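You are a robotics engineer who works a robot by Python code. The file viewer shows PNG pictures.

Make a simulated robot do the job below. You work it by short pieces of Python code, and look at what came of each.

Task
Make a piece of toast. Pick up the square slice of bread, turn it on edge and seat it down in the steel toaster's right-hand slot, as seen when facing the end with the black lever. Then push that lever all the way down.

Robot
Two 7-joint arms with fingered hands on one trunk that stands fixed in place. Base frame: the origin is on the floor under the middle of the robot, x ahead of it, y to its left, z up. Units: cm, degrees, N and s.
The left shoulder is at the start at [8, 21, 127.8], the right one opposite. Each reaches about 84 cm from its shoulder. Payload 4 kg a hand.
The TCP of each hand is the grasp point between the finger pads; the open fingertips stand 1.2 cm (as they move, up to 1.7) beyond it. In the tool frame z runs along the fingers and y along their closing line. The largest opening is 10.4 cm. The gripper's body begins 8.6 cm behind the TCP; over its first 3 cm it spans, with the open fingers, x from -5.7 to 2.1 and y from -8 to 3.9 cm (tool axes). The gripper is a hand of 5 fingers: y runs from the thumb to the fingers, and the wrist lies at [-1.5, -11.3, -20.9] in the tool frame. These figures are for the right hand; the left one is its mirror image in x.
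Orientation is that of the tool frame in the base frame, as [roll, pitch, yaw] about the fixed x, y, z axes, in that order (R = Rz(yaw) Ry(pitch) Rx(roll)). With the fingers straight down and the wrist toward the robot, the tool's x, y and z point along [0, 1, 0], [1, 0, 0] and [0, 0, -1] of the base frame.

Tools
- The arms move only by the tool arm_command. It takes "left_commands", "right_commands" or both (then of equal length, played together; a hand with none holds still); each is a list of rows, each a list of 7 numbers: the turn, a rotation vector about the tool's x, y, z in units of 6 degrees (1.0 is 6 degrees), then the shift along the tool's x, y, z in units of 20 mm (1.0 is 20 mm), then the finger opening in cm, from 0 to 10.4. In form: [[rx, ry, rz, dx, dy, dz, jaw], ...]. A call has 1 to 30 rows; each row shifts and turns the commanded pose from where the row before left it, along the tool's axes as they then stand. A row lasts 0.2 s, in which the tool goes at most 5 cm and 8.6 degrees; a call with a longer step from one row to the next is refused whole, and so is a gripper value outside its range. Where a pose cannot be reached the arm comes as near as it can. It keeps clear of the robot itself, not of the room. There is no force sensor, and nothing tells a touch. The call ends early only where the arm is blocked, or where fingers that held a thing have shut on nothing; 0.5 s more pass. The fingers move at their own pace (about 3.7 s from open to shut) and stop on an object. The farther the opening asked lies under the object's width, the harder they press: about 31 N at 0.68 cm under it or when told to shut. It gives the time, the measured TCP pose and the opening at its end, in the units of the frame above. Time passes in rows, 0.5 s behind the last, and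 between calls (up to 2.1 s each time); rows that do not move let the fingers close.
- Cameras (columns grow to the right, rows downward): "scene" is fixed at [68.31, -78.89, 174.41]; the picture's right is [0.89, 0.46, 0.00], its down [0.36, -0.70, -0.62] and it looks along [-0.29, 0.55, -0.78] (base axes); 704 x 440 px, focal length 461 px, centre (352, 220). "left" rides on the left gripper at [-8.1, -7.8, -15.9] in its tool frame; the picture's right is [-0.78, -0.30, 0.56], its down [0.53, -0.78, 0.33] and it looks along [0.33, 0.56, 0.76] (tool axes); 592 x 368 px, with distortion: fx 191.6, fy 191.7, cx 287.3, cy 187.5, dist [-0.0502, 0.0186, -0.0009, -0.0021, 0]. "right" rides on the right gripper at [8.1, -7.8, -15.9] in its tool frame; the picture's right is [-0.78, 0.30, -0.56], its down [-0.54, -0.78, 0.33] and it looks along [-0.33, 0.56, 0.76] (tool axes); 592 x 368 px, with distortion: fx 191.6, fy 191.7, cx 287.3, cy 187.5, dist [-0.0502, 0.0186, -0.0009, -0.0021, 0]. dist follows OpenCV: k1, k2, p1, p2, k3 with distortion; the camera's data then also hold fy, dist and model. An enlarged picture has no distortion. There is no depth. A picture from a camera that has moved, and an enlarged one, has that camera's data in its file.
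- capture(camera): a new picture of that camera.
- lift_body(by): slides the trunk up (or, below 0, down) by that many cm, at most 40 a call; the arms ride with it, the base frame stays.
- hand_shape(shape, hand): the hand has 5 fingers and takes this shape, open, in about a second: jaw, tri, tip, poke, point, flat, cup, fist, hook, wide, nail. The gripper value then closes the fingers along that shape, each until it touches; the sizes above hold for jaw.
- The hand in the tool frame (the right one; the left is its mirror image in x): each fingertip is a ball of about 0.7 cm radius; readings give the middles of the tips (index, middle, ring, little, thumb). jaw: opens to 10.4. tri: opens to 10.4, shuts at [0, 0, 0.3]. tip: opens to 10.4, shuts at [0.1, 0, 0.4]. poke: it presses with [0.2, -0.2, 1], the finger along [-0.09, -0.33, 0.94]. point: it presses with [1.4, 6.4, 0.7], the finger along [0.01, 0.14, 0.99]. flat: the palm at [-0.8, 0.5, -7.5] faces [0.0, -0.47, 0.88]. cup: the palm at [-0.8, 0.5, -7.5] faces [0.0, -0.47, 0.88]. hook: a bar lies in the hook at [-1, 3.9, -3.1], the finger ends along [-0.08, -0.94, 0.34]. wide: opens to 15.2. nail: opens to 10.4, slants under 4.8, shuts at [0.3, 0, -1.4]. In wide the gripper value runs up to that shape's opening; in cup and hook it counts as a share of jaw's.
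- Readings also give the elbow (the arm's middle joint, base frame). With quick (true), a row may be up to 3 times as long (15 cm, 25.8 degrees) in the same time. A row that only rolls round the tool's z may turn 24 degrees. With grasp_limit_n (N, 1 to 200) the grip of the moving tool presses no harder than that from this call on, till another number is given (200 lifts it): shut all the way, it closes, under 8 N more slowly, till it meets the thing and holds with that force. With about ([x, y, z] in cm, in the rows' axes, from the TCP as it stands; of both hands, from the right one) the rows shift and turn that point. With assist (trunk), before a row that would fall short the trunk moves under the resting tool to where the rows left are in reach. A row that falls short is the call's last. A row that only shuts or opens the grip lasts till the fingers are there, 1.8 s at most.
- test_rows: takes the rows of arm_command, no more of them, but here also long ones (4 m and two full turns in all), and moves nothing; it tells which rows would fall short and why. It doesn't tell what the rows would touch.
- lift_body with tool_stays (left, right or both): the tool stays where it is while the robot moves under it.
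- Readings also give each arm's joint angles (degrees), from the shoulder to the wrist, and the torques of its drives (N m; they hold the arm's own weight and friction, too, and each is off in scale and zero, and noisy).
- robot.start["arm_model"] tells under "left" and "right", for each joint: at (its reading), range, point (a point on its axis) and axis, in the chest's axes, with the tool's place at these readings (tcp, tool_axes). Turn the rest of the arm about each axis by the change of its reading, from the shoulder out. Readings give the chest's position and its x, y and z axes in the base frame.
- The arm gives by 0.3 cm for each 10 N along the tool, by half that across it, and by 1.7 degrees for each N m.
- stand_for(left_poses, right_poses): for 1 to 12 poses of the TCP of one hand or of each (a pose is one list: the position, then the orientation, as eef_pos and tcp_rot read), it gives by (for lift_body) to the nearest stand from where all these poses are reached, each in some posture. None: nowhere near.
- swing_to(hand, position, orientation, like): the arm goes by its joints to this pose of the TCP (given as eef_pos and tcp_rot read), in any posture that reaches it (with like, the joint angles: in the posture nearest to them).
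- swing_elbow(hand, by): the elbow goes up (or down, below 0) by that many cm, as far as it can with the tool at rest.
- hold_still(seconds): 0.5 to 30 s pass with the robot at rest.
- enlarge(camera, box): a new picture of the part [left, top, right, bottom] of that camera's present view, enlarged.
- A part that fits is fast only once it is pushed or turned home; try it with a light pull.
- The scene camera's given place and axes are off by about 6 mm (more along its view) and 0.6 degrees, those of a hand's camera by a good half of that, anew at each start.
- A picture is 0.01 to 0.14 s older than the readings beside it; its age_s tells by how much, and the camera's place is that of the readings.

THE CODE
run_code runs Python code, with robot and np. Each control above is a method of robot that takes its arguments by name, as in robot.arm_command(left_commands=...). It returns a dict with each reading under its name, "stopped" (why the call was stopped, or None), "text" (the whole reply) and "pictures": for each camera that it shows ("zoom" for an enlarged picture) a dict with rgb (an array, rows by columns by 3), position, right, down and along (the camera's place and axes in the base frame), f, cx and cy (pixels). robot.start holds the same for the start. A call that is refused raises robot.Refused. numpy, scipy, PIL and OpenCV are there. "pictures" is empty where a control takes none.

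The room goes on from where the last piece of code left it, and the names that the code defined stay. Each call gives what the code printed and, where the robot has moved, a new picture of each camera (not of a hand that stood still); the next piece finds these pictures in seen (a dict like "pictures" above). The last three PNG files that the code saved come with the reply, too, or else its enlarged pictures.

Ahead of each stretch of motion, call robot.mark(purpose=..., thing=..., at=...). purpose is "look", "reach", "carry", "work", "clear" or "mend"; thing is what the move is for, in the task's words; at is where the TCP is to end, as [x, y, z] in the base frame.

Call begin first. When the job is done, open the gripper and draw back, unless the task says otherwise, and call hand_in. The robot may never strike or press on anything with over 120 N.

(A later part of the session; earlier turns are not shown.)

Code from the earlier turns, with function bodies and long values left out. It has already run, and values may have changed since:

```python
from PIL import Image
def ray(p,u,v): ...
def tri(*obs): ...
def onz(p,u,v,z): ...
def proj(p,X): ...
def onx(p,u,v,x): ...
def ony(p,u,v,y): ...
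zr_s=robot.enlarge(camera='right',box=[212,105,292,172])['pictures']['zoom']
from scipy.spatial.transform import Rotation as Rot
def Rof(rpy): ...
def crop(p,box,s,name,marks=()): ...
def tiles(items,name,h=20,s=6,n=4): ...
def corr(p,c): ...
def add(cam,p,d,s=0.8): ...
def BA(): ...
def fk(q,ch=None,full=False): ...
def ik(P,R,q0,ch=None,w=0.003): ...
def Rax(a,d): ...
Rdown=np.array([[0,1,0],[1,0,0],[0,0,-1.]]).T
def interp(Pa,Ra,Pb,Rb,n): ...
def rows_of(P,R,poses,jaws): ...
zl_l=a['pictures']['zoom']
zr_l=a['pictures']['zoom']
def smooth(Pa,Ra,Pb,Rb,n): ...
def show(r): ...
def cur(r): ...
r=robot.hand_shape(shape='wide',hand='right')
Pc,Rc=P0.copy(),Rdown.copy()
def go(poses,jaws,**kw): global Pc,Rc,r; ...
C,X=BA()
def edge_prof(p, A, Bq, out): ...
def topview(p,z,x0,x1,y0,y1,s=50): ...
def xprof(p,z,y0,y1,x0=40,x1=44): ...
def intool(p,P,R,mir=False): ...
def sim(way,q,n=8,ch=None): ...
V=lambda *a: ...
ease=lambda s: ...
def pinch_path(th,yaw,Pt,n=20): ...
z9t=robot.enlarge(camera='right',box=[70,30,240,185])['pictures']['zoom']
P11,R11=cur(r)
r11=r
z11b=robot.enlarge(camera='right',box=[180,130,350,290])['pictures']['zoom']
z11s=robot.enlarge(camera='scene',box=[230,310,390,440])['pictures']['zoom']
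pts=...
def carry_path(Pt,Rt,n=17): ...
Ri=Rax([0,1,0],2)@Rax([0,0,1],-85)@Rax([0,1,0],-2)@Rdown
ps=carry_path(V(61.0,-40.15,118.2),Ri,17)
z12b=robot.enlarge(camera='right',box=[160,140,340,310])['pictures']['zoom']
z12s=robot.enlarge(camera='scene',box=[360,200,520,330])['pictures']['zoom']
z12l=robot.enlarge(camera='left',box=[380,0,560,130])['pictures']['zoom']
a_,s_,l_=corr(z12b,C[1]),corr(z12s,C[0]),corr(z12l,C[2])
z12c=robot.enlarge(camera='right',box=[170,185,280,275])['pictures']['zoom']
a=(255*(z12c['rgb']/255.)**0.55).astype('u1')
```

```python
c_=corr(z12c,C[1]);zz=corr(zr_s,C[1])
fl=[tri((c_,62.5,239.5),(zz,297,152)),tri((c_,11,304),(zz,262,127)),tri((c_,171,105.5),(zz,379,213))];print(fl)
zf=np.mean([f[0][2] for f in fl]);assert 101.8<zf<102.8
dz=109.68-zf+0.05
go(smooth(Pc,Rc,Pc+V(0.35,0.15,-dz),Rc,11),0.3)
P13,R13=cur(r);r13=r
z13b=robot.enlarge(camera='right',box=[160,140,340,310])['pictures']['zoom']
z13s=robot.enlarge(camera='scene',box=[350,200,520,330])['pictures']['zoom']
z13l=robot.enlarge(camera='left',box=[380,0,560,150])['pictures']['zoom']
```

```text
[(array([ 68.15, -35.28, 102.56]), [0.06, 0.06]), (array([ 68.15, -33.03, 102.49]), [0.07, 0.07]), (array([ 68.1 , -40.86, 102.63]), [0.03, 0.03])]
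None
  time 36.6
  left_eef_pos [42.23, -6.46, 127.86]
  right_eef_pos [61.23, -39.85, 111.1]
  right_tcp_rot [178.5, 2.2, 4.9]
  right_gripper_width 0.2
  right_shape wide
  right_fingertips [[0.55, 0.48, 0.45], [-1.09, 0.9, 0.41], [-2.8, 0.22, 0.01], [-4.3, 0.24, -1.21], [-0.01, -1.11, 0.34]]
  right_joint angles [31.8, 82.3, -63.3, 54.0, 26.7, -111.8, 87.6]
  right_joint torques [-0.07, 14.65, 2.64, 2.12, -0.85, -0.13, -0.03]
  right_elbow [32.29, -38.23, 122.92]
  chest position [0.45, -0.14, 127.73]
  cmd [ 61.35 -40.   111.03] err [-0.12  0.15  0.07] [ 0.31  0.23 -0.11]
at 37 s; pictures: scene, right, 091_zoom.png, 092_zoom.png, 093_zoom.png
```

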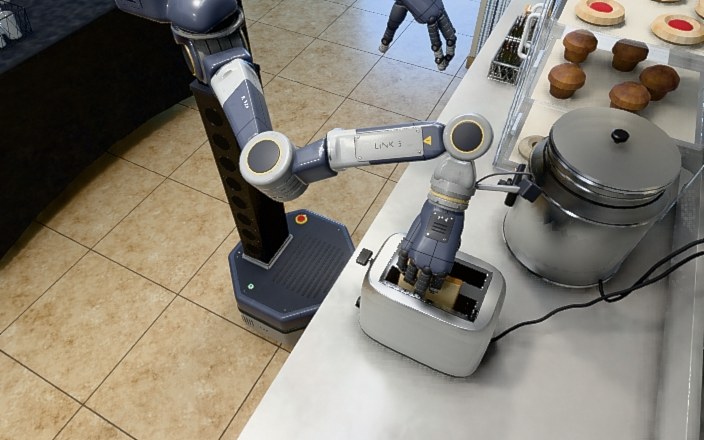

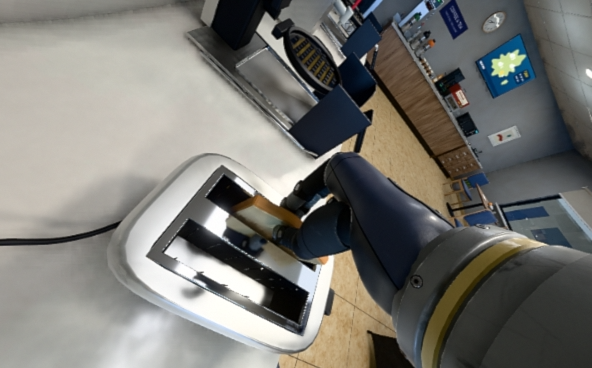

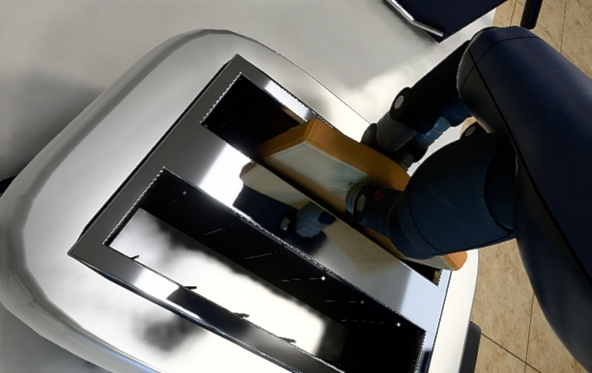

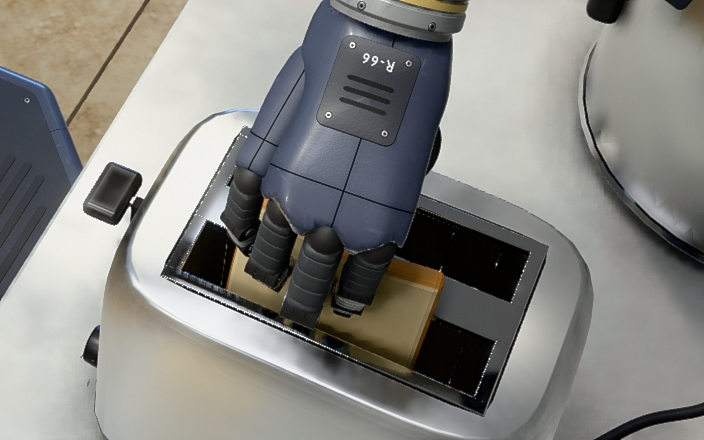

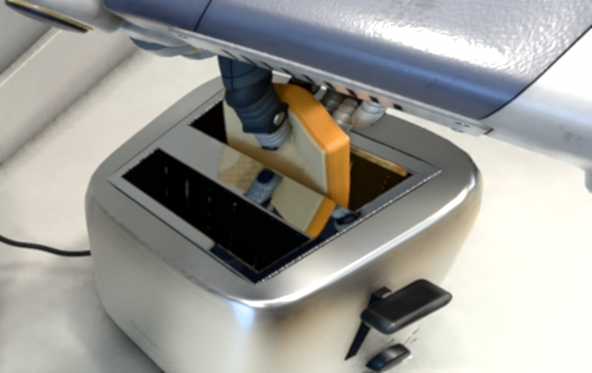

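```python
t_,l2,r2_=corr(z9t,C[1]),corr(zl_l,C[2]),corr(zr_l,C[1])
print('track bottom',tri((t_,275,169),(l2,157,285),(r2_,231,211)),tri((t_,287,178),(l2,184,274),(r2_,248,221)))
print('knob',tri((t_,291,243),(l2,280,290),(r2_,276,297)),'button',tri((t_,184,180),(r2_,140,204)))
for a,b in (((265,114),(197,170)),((352,163),(350,83)),((322,210),(426,122)),((234,160),(268,210))): print('lever',tri((r2_,*a),(l2,*b)))
print('lever near corners',tri((t_,328,35),(r2_,234,163),(l2,268,214)),tri((t_,383,67),(r2_,321,213),(l2,426,127)))
Rl=Rax([0,0,1],-55)@Rax([0,1,0],-22)@Rdown
tipc=V(0.26,0.03,0.34)
Pl=V(47.7,-37.0,111.3)-Rl@tipc
def to_lever():
    ps=[(Pc.copy(),Rc)]*2;js=[4.5]*2;n=14
    rv=Rot.from_matrix(Rc.T@Rl).as_rotvec()
    for s in np.arange(1,n+1)/n:
        e=ease((s-0.22)/0.72)
        ps.append((Pc+(Pl-Pc)*e+V(0,0,5.0*(ease(s/0.33)-ease((s-0.62)/0.38))),Rc@Rot.from_rotvec(rv*e).as_matrix()));js.append(4.5)
    return ps,js
ps,js=to_lever()
print(np.linalg.norm(np.array(rows_of(Pc,Rc,ps,js))[:,:3],axis=1).max()*6)
print(robot.test_rows(right_commands=rows_of(Pc,Rc,ps+[(Pl-V(0,0,12),Rl)],js+[4.5]))['text'])
sim([(Pc,Rc),ps[-1],(Pl-V(0,0,12),Rl)],np.array(r13['right_joint angles']));
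```

```text
track bottom (array([ 49.1 , -36.64,  98.02]), [0.04, 0.09, 0.09]) (array([ 49.09, -37.36,  97.93]), [0.07, 0.07, 0.05])
knob (array([ 48.32, -40.05,  94.73]), [0.04, 0.06, 0.06]) button (array([ 48.86, -33.98,  94.79]), [0.01, 0.01])
lever (array([ 48.84, -35.41, 105.85]), [0.03, 0.03])
lever (array([ 48.74, -38.46, 106.28]), [0.05, 0.05])
lever (array([ 46.86, -38.42, 106.34]), [0.08, 0.08])
lever (array([ 46.91, -35.38, 106.01]), [0.07, 0.07])
lever near corners (array([ 46.93, -35.44, 105.76]), [0.0, 0.05, 0.05]) (array([ 46.87, -38.51, 106.08]), [0.05, 0.09, 0.05])
5.6042841640917285
every row is in reach
right fingertips at the last pose, as now bent (base frame): [[48.1, -37.1, 99.5], [46.9, -38.4, 99.7], [45.0, -38.7, 99.8], [43.6, -39.3, 100.9], [46.7, -36.2, 99.0]]
[ 47.4  -37.02 111.6 ] [  62.   72.  -81.  117.   16. -113.   85.] 0.0 elbow [ 20. -47. 118.] wrist [ 36. -23. 127.]
[ 47.4  -37.02  99.6 ] [  67.   61. -102.  111.    1. -101.   96.] 0.0 elbow [ 17. -46. 114.] wrist [ 36. -23. 115.]
at 37 s; pictures: scene
```

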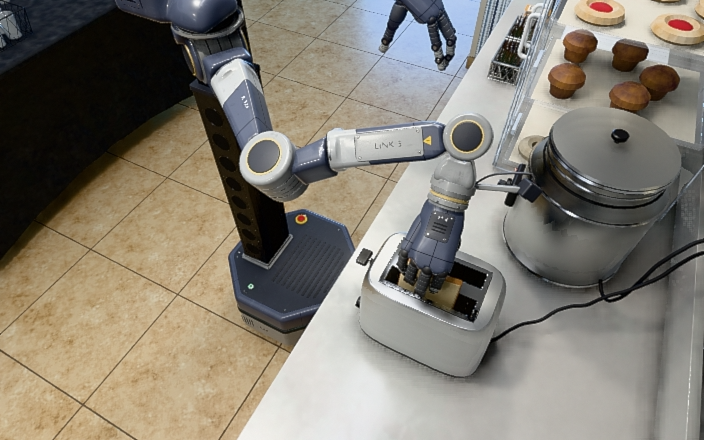

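```python
Rl=Rax([0,1,0],-9)@Rax([0,0,1],-55)@Rax([0,1,0],-21)@Rdown
Pl=V(47.6,-37.0,111.3)-Rl@tipc
ps,js=to_lever()
robot.mark(purpose='clear',thing='slice of bread',at=[float(x) for x in Pl])
go(ps,js)
robot.mark(purpose='reach',thing='black lever',at=[47.4,-37.0,107.5])
r=robot.hand_shape(shape='poke',hand='right');show(r)
P14,R14=cur(r);r14=r
print([P14+R14@np.array(t) for t in r['right_fingertips']])
z14b=robot.enlarge(camera='right',box=[150,120,350,310])['pictures']['zoom']
z14s=robot.enlarge(camera='scene',box=[310,180,520,330])['pictures']['zoom']
z14l=robot.enlarge(camera='left',box=[380,0,560,150])['pictures']['zoom']
```

```text
None
  time 41.1
  left_eef_pos [42.24, -6.44, 127.85]
  right_eef_pos [47.34, -37.02, 111.62]
  right_tcp_rot [153.9, -7.1, 35.2]
  right_gripper_width 4.34
  right_shape wide
  right_fingertips [[0.59, 2.86, 0.41], [-1.1, 2.98, 0.39], [-2.88, 3.01, 0.09], [-4.32, 3.13, -1.26], [0.04, -3.18, 0.3]]
  right_joint angles [65.7, 88.1, -95.3, 122.7, 24.1, -104.6, 109.6]
  right_joint torques [-0.34, 8.83, 3.85, 0.39, -1.11, -0.34, -0.08]
  right_elbow [18.39, -49.21, 126.68]
  chest position [0.35, -0.11, 127.58]
  cmd [ 47.26 -37.03 111.56] err [0.08 0.01 0.06] [-0.08  0.27 -0.12]
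None
  time 42.7
  left_eef_pos [42.23, -6.45, 127.86]
  right_eef_pos [47.2, -36.97, 111.64]
  right_tcp_rot [154.0, -7.1, 35.2]
  right_gripper_width 0.0
  right_shape poke
  right_fingertips [[0.18, 0.01, 0.33], [-0.94, -0.26, -4.55], [-2.5, -0.61, -4.88], [-3.93, -0.82, -5.54], [1.28, 0.07, -3.66]]
  right_joint angles [65.7, 88.1, -95.2, 122.7, 24.2, -104.8, 109.6]
  right_joint torques [-0.18, 9.3, 3.75, 0.76, -1.11, -0.36, -0.04]
  right_elbow [18.39, -49.21, 126.68]
  chest position [0.34, -0.11, 127.58]
[array([ 47.46, -36.97, 111.37]), array([ 44.75, -35.97, 115.47]), array([ 43.21, -36.5 , 115.42]), array([ 41.72, -36.96, 115.74]), array([ 47.01, -35.21, 115.09])]
at 43 s; pictures: scene, right, 099_zoom.png, 100_zoom.png, 101_zoom.png
```

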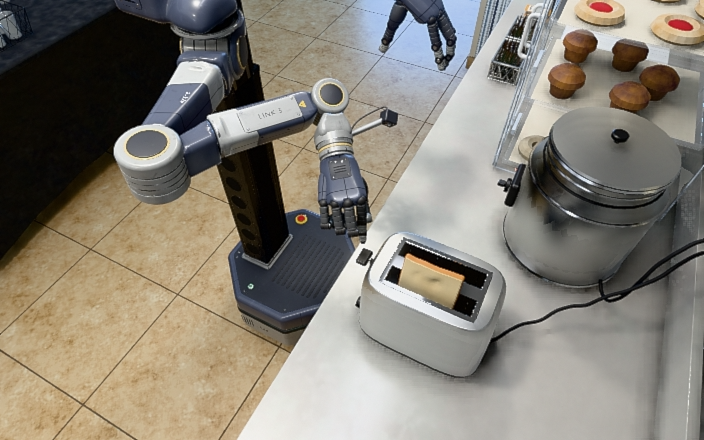

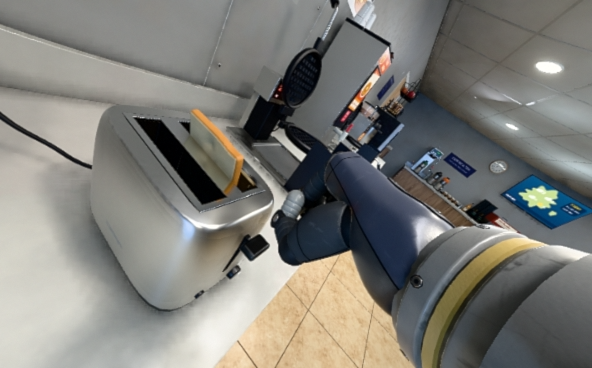

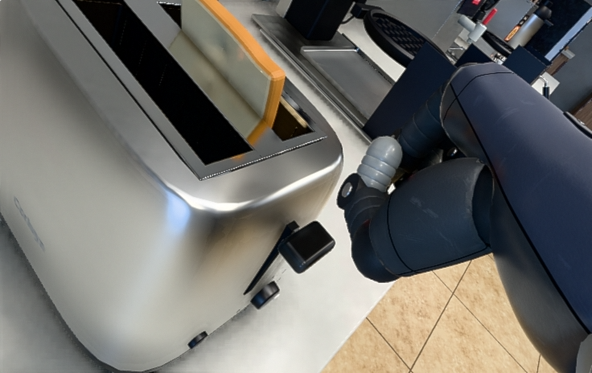

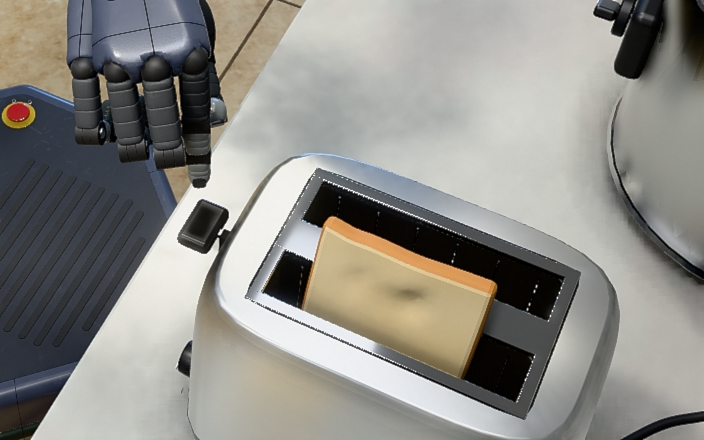

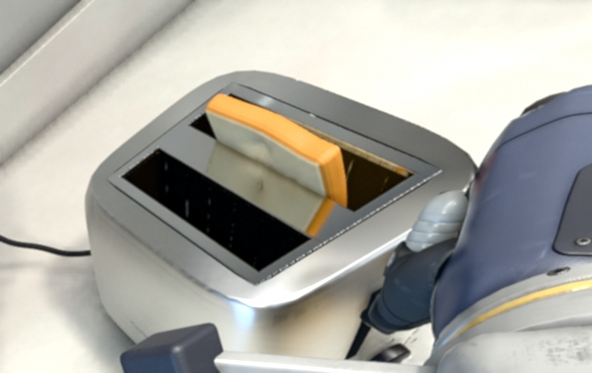

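```python
print('track top',tri((r2_,310,117),(l2,230,113)),tri((r2_,329,128),(l2,256,100)))
a_,s_,l_=corr(z14b,C[1]),corr(z14s,C[0]),corr(z14l,C[2])
print('lever top',tri((a_,310,243),(s_,201,222)))
print('bread top',tri((a_,279,72),(s_,329,219),(l_,333,148)),tri((s_,495,286),(l_,213,99)))
print('finger pred',proj(a_,P14+R14@V(0.18,0,0.33)),proj(s_,P14+R14@V(0.18,0,0.33)))
z14c=robot.enlarge(camera='right',box=[215,180,325,290])['pictures']['zoom']
z14d=robot.enlarge(camera='scene',box=[320,200,420,280])['pictures']['zoom']
```

```text
track top (array([ 49.54, -36.64, 106.14]), [0.05, 0.05]) (array([ 49.64, -37.33, 105.93]), [0.0, 0.0])
lever top (array([ 47.68, -36.9 , 106.17]), [0.09, 0.09])
bread top (array([ 55.86, -37.6 , 112.78]), [0.07, 0.11, 0.08]) (array([ 65.35, -37.5 , 112.62]), [0.04, 0.04])
finger pred [357.74 193.47] [199.73 170.98]
at 43 s; pictures: 103_zoom.png, 104_zoom.png
```

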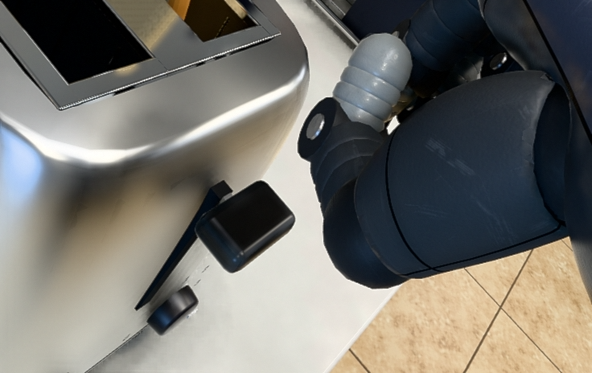

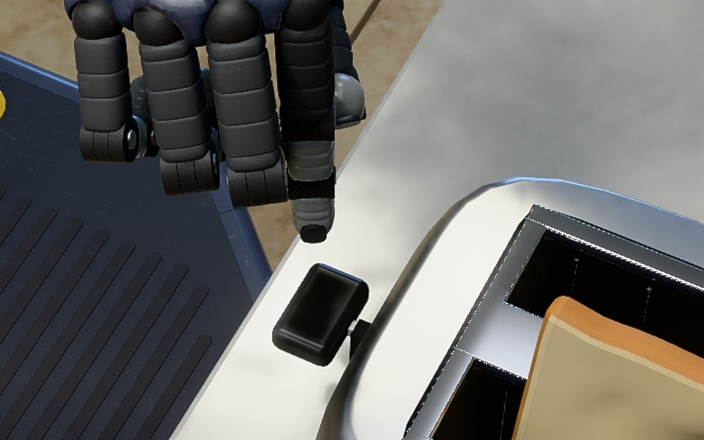

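```python
robot.mark(purpose='work',thing='black lever',at=[47.45,-37.0,100.3])
def force(rr,ref):
    q=np.array(rr['right_joint angles']);P=fk(q)[0]
    J=np.array([(fk(q+np.eye(7)[i]*0.01)[0]-P)/100/np.radians(0.01) for i in range(7)])
    return -np.linalg.lstsq(J,np.array(rr['right_joint torques'])-np.array(ref['right_joint torques']),rcond=None)[0]
n=14;Pst=Pc.copy()
ps=[(Pst+V(0.22*ease(s/0.4),0,-10.4*ease(s)),Rc) for s in np.arange(1,n+1)/n]
go(ps,0.0,grasp_limit_n=200)
P15,R15=cur(r);r15=r
print('tip',P15+R15@np.array(r['right_fingertips'][0]),'force',force(r15,r14))
z15b=robot.enlarge(camera='right',box=[200,120,370,290])['pictures']['zoom']
z15s=robot.enlarge(camera='scene',box=[310,200,520,350])['pictures']['zoom']
z15l=robot.enlarge(camera='scene',box=[325,235,405,315])['pictures']['zoom']
```

```text
None
  time 46.0
  left_eef_pos [42.23, -6.45, 127.86]
  right_eef_pos [47.36, -36.92, 101.35]
  right_tcp_rot [154.0, -7.2, 35.3]
  right_gripper_width 0.0
  right_shape poke
  right_fingertips [[0.29, -0.22, 0.21], [-0.96, -0.45, -4.7], [-2.47, -0.7, -5.52], [-3.69, -0.74, -6.08], [0.7, -0.45, -4.04]]
  right_joint angles [64.4, 77.6, -114.2, 116.0, 8.4, -98.8, 120.3]
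  right_joint torques [-0.18, 8.79, 3.79, 1.97, -1.08, -0.61, -0.02]
  right_elbow [19.16, -48.27, 122.1]
  chest position [0.31, -0.07, 127.73]
  cmd [ 47.48 -37.03 101.16] err [-0.12  0.11  0.19] [ 0.06  0.24 -0.01]
tip [ 47.56 -36.65 101.1 ] force [ 3.79 -1.99 -2.11]
at 46 s; pictures: scene, right, 106_zoom.png, 107_zoom.png, 108_zoom.png
```

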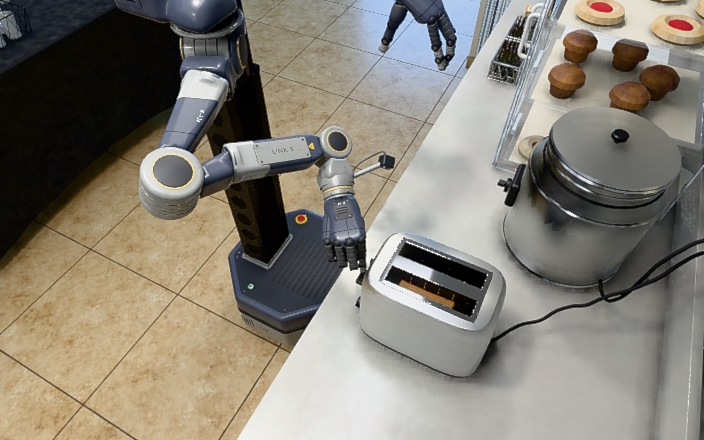

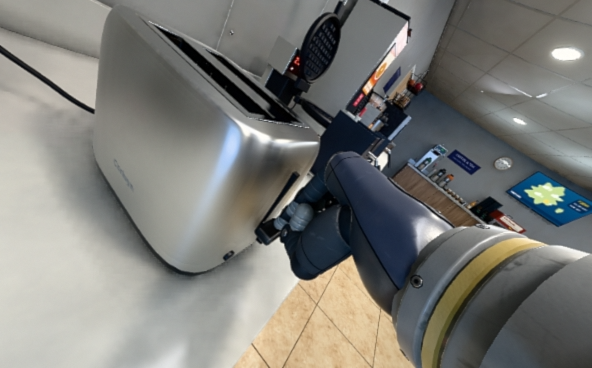

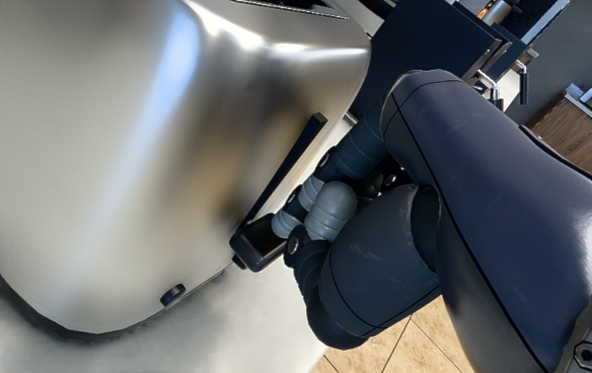

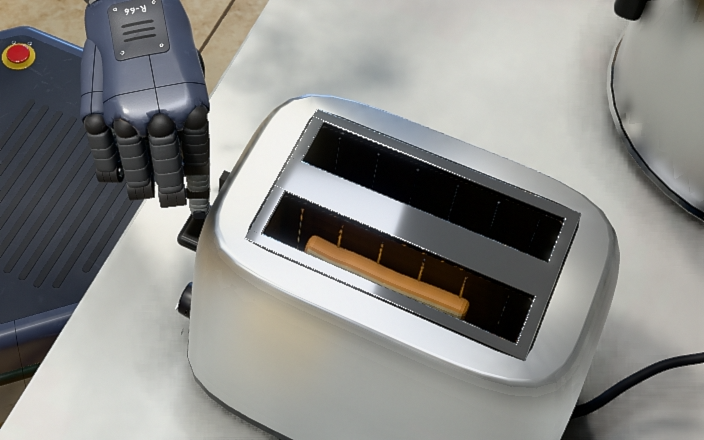

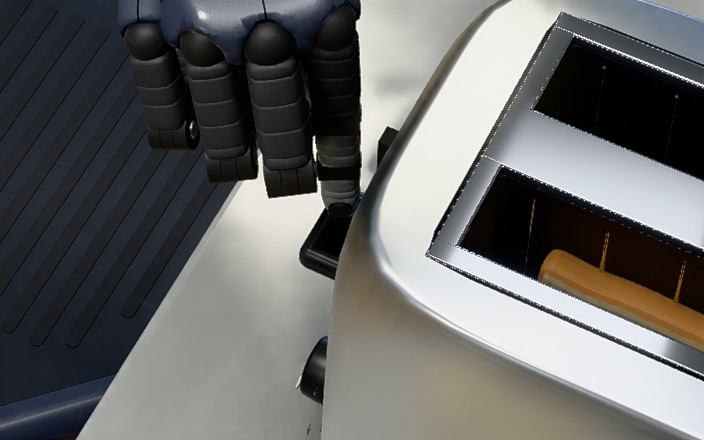

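```python
go(smooth(Pc,Rc,Pc+V(0.08,-0.05,-1.4),Rc,4),0.0)
P16,R16=cur(r);r16=r
print('tip',P16+R16@np.array(r['right_fingertips'][0]),'force',force(r16,r15))
z16b=robot.enlarge(camera='right',box=[200,120,370,290])['pictures']['zoom']
z16l=robot.enlarge(camera='scene',box=[325,235,405,315])['pictures']['zoom']
```

```text
None
  time 47.1
  left_eef_pos [42.17, -6.28, 127.84]
  right_eef_pos [47.45, -36.8, 100.1]
  right_tcp_rot [153.5, -7.4, 35.4]
  right_gripper_width 0.0
  right_shape poke
  right_fingertips [[0.21, 0.06, 0.32], [-0.96, -0.45, -4.7], [-2.47, -0.7, -5.52], [-3.69, -0.74, -6.08], [0.6, -0.32, -4.17]]
  right_joint angles [64.3, 76.1, -115.9, 114.7, 6.2, -98.0, 121.3]
  right_joint torques [0.59, 6.95, 1.6, 1.47, 0.08, -0.38, -0.12]
  right_elbow [19.15, -48.22, 121.39]
  chest position [0.27, -0.1, 127.86]
  cmd [ 47.56 -37.08  99.76] err [-0.11  0.28  0.34] [-0.23 -0.21  0.03]
tip [ 47.76 -36.82  99.87] force [1.45 1.06 6.28]
at 47 s; pictures: scene, right, 111_zoom.png, 112_zoom.png
```

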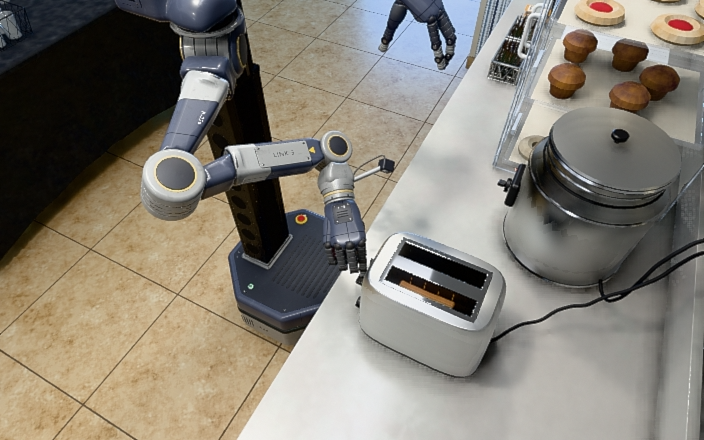

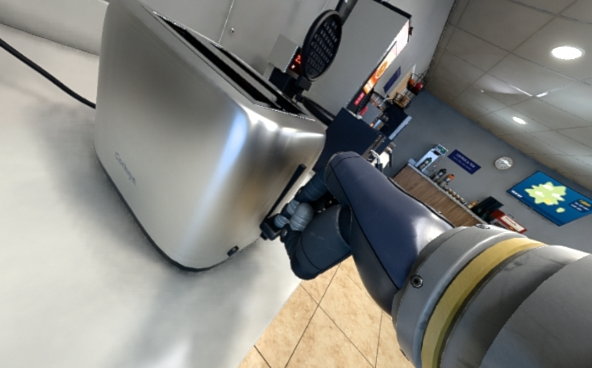

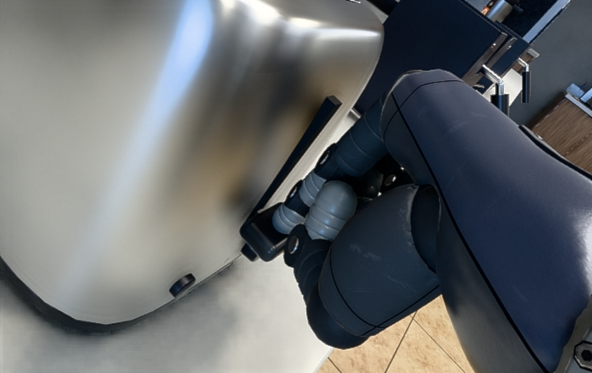

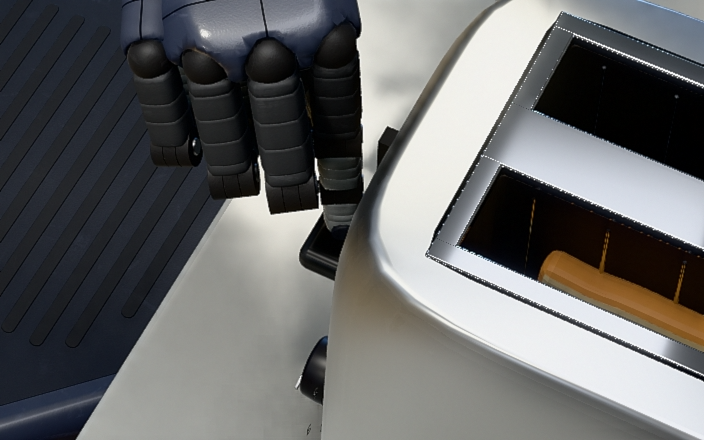

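```python
Pe=V(35.5,-39.0,117.0)
robot.mark(purpose='clear',thing='black lever',at=[float(x) for x in Pe])
n=11;Pst=Pc.copy()
ps=[(Pst+(Pe-Pst)*V(ease((s-0.12)/0.88),ease((s-0.12)/0.88),ease(s)),Rc) for s in np.arange(1,n+1)/n]
t=robot.test_rows(right_commands=rows_of(Pc,Rc,ps,0.0));print(t['text'])
assert 'every row is in reach' in t['text']
go(ps,0.0)
r=robot.hand_shape(shape='jaw',hand='right');show(r)
z17s=robot.enlarge(camera='scene',box=[335,215,525,385])['pictures']['zoom']
z17l=robot.enlarge(camera='left',box=[380,20,592,180])['pictures']['zoom']
z17c=robot.enlarge(camera='scene',box=[325,235,405,315])['pictures']['zoom']
```

```text
right hand would fall short: row 10, 11 (row 10: the arm would meet the robot's body; short by 0.6 cm and 0.0 degrees; the last pose is in reach with the trunk moved by -5.0 cm; with assist the robot looks for a place from which the rows are in reach)
right fingertips at the last pose, as now bent (base frame): [[35.6, -39.0, 116.9], [32.8, -37.8, 121.0], [31.0, -38.2, 121.3], [29.8, -38.7, 121.7], [34.2, -37.2, 120.7]]
Traceback (most recent call last):
  File "code41", line 7, in <module>
    assert 'every row is in reach' in t['text']
           ^^^^^^^^^^^^^^^^^^^^^^^^^^^^^^^^^^^^
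AssertionError
at 47 s; pictures: scene
```

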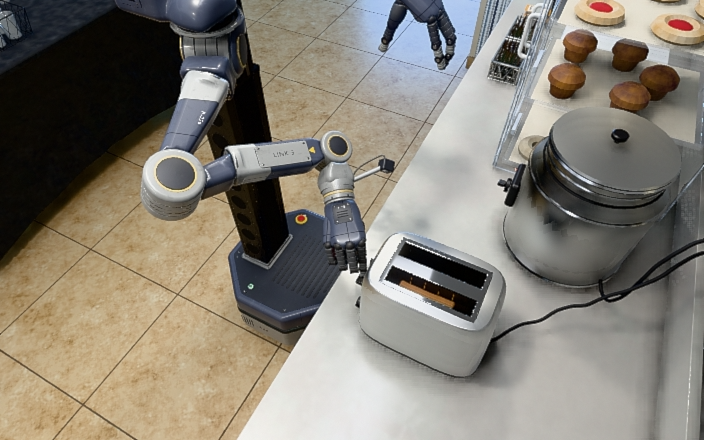

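```python
Pe=V(38.0,-47.0,117.0)
n=11;Pst=Pc.copy()
ps=[(Pst+(Pe-Pst)*V(ease((s-0.12)/0.88),ease((s-0.15)/0.85),ease(s)),Rc) for s in np.arange(1,n+1)/n]
t=robot.test_rows(right_commands=rows_of(Pc,Rc,ps,0.0));print(t['text'])
assert 'every row is in reach' in t['text']
robot.mark(purpose='clear',thing='black lever',at=[float(x) for x in Pe])
go(ps,0.0)
r=robot.hand_shape(shape='jaw',hand='right');show(r)
z17s=robot.enlarge(camera='scene',box=[335,215,525,385])['pictures']['zoom']
z17l=robot.enlarge(camera='left',box=[380,20,592,180])['pictures']['zoom']
z17c=robot.enlarge(camera='scene',box=[325,235,405,315])['pictures']['zoom']
```

```text
every row is in reach
right fingertips at the last pose, as now bent (base frame): [[38.1, -47.0, 116.9], [35.3, -45.8, 121.0], [33.6, -46.3, 121.3], [32.3, -46.7, 121.7], [36.7, -45.2, 120.7]]
None
  time 49.6
  left_eef_pos [42.39, -6.43, 127.81]
  right_eef_pos [37.79, -46.95, 117.27]
  right_tcp_rot [153.9, -7.3, 35.4]
  right_gripper_width 0.0
  right_shape poke
  right_fingertips [[0.23, -0.1, 0.34], [-0.96, -0.45, -4.7], [-2.47, -0.7, -5.52], [-3.69, -0.74, -6.08], [0.6, -0.32, -4.17]]
  right_joint angles [105.3, 99.9, -84.3, 133.9, 37.6, -79.5, 96.0]
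  right_joint torques [-0.52, 7.73, 3.5, -0.71, -1.22, -0.11, -0.02]
  right_elbow [-2.05, -49.16, 132.35]
  chest position [0.22, -0.21, 127.52]
  cmd [ 38. -47. 117.] err [-0.21  0.05  0.27] [0.04 0.1  0.08]
None
  time 50.5
  left_eef_pos [42.41, -6.43, 127.8]
  right_eef_pos [37.83, -46.94, 117.23]
  right_tcp_rot [153.9, -7.3, 35.4]
  right_gripper_width 9.36
  right_shape jaw
  right_fingertips [[0.41, 5.4, 0.44], [-1.13, 4.99, 0.46], [-2.64, 5.23, 0.23], [-4.32, 4.94, -1.49], [-0.02, -5.7, 0.21]]
  right_joint angles [105.3, 99.9, -84.3, 133.9, 37.4, -79.6, 96.1]
  right_joint torques [-0.18, 8.0, 3.87, -0.77, -1.22, -0.23, -0.03]
  right_elbow [-2.05, -49.16, 132.35]
  chest position [0.25, -0.22, 127.52]
at 51 s; pictures: scene, right, 119_zoom.png, 120_zoom.png, 121_zoom.png
```

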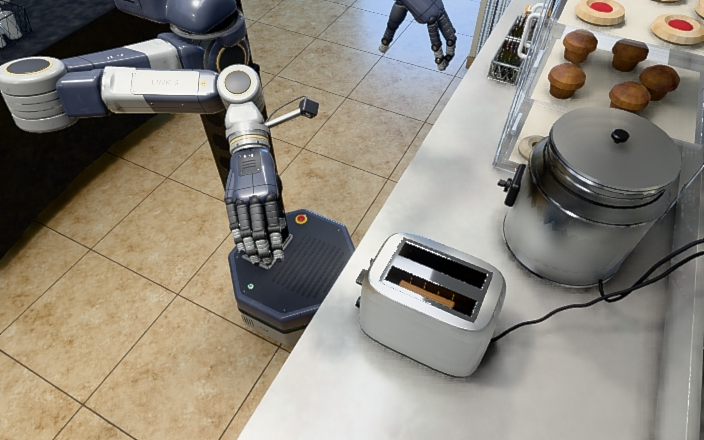

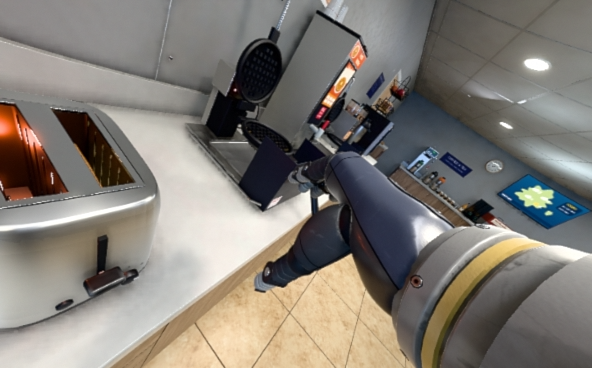

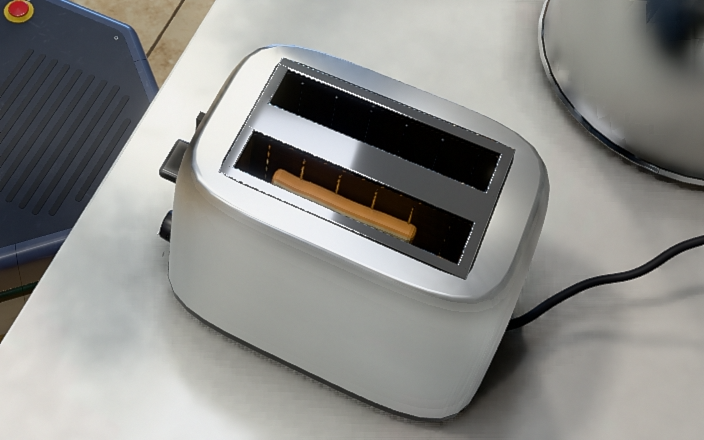

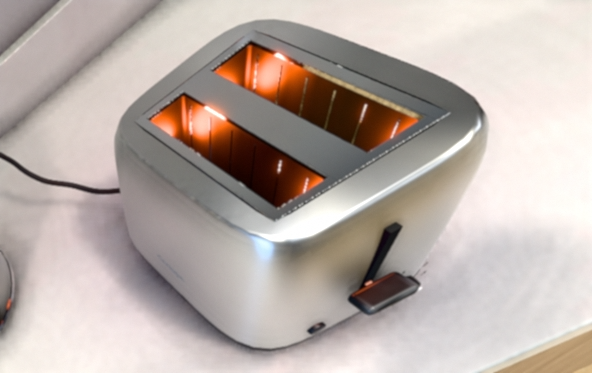

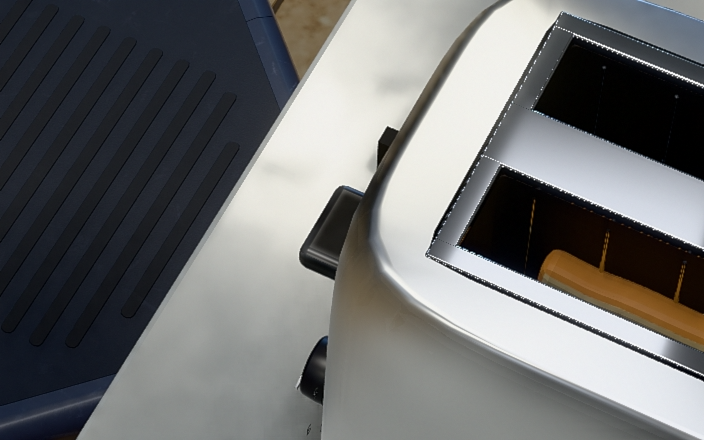

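Request:
hand_in()

```text
Handed in.
```

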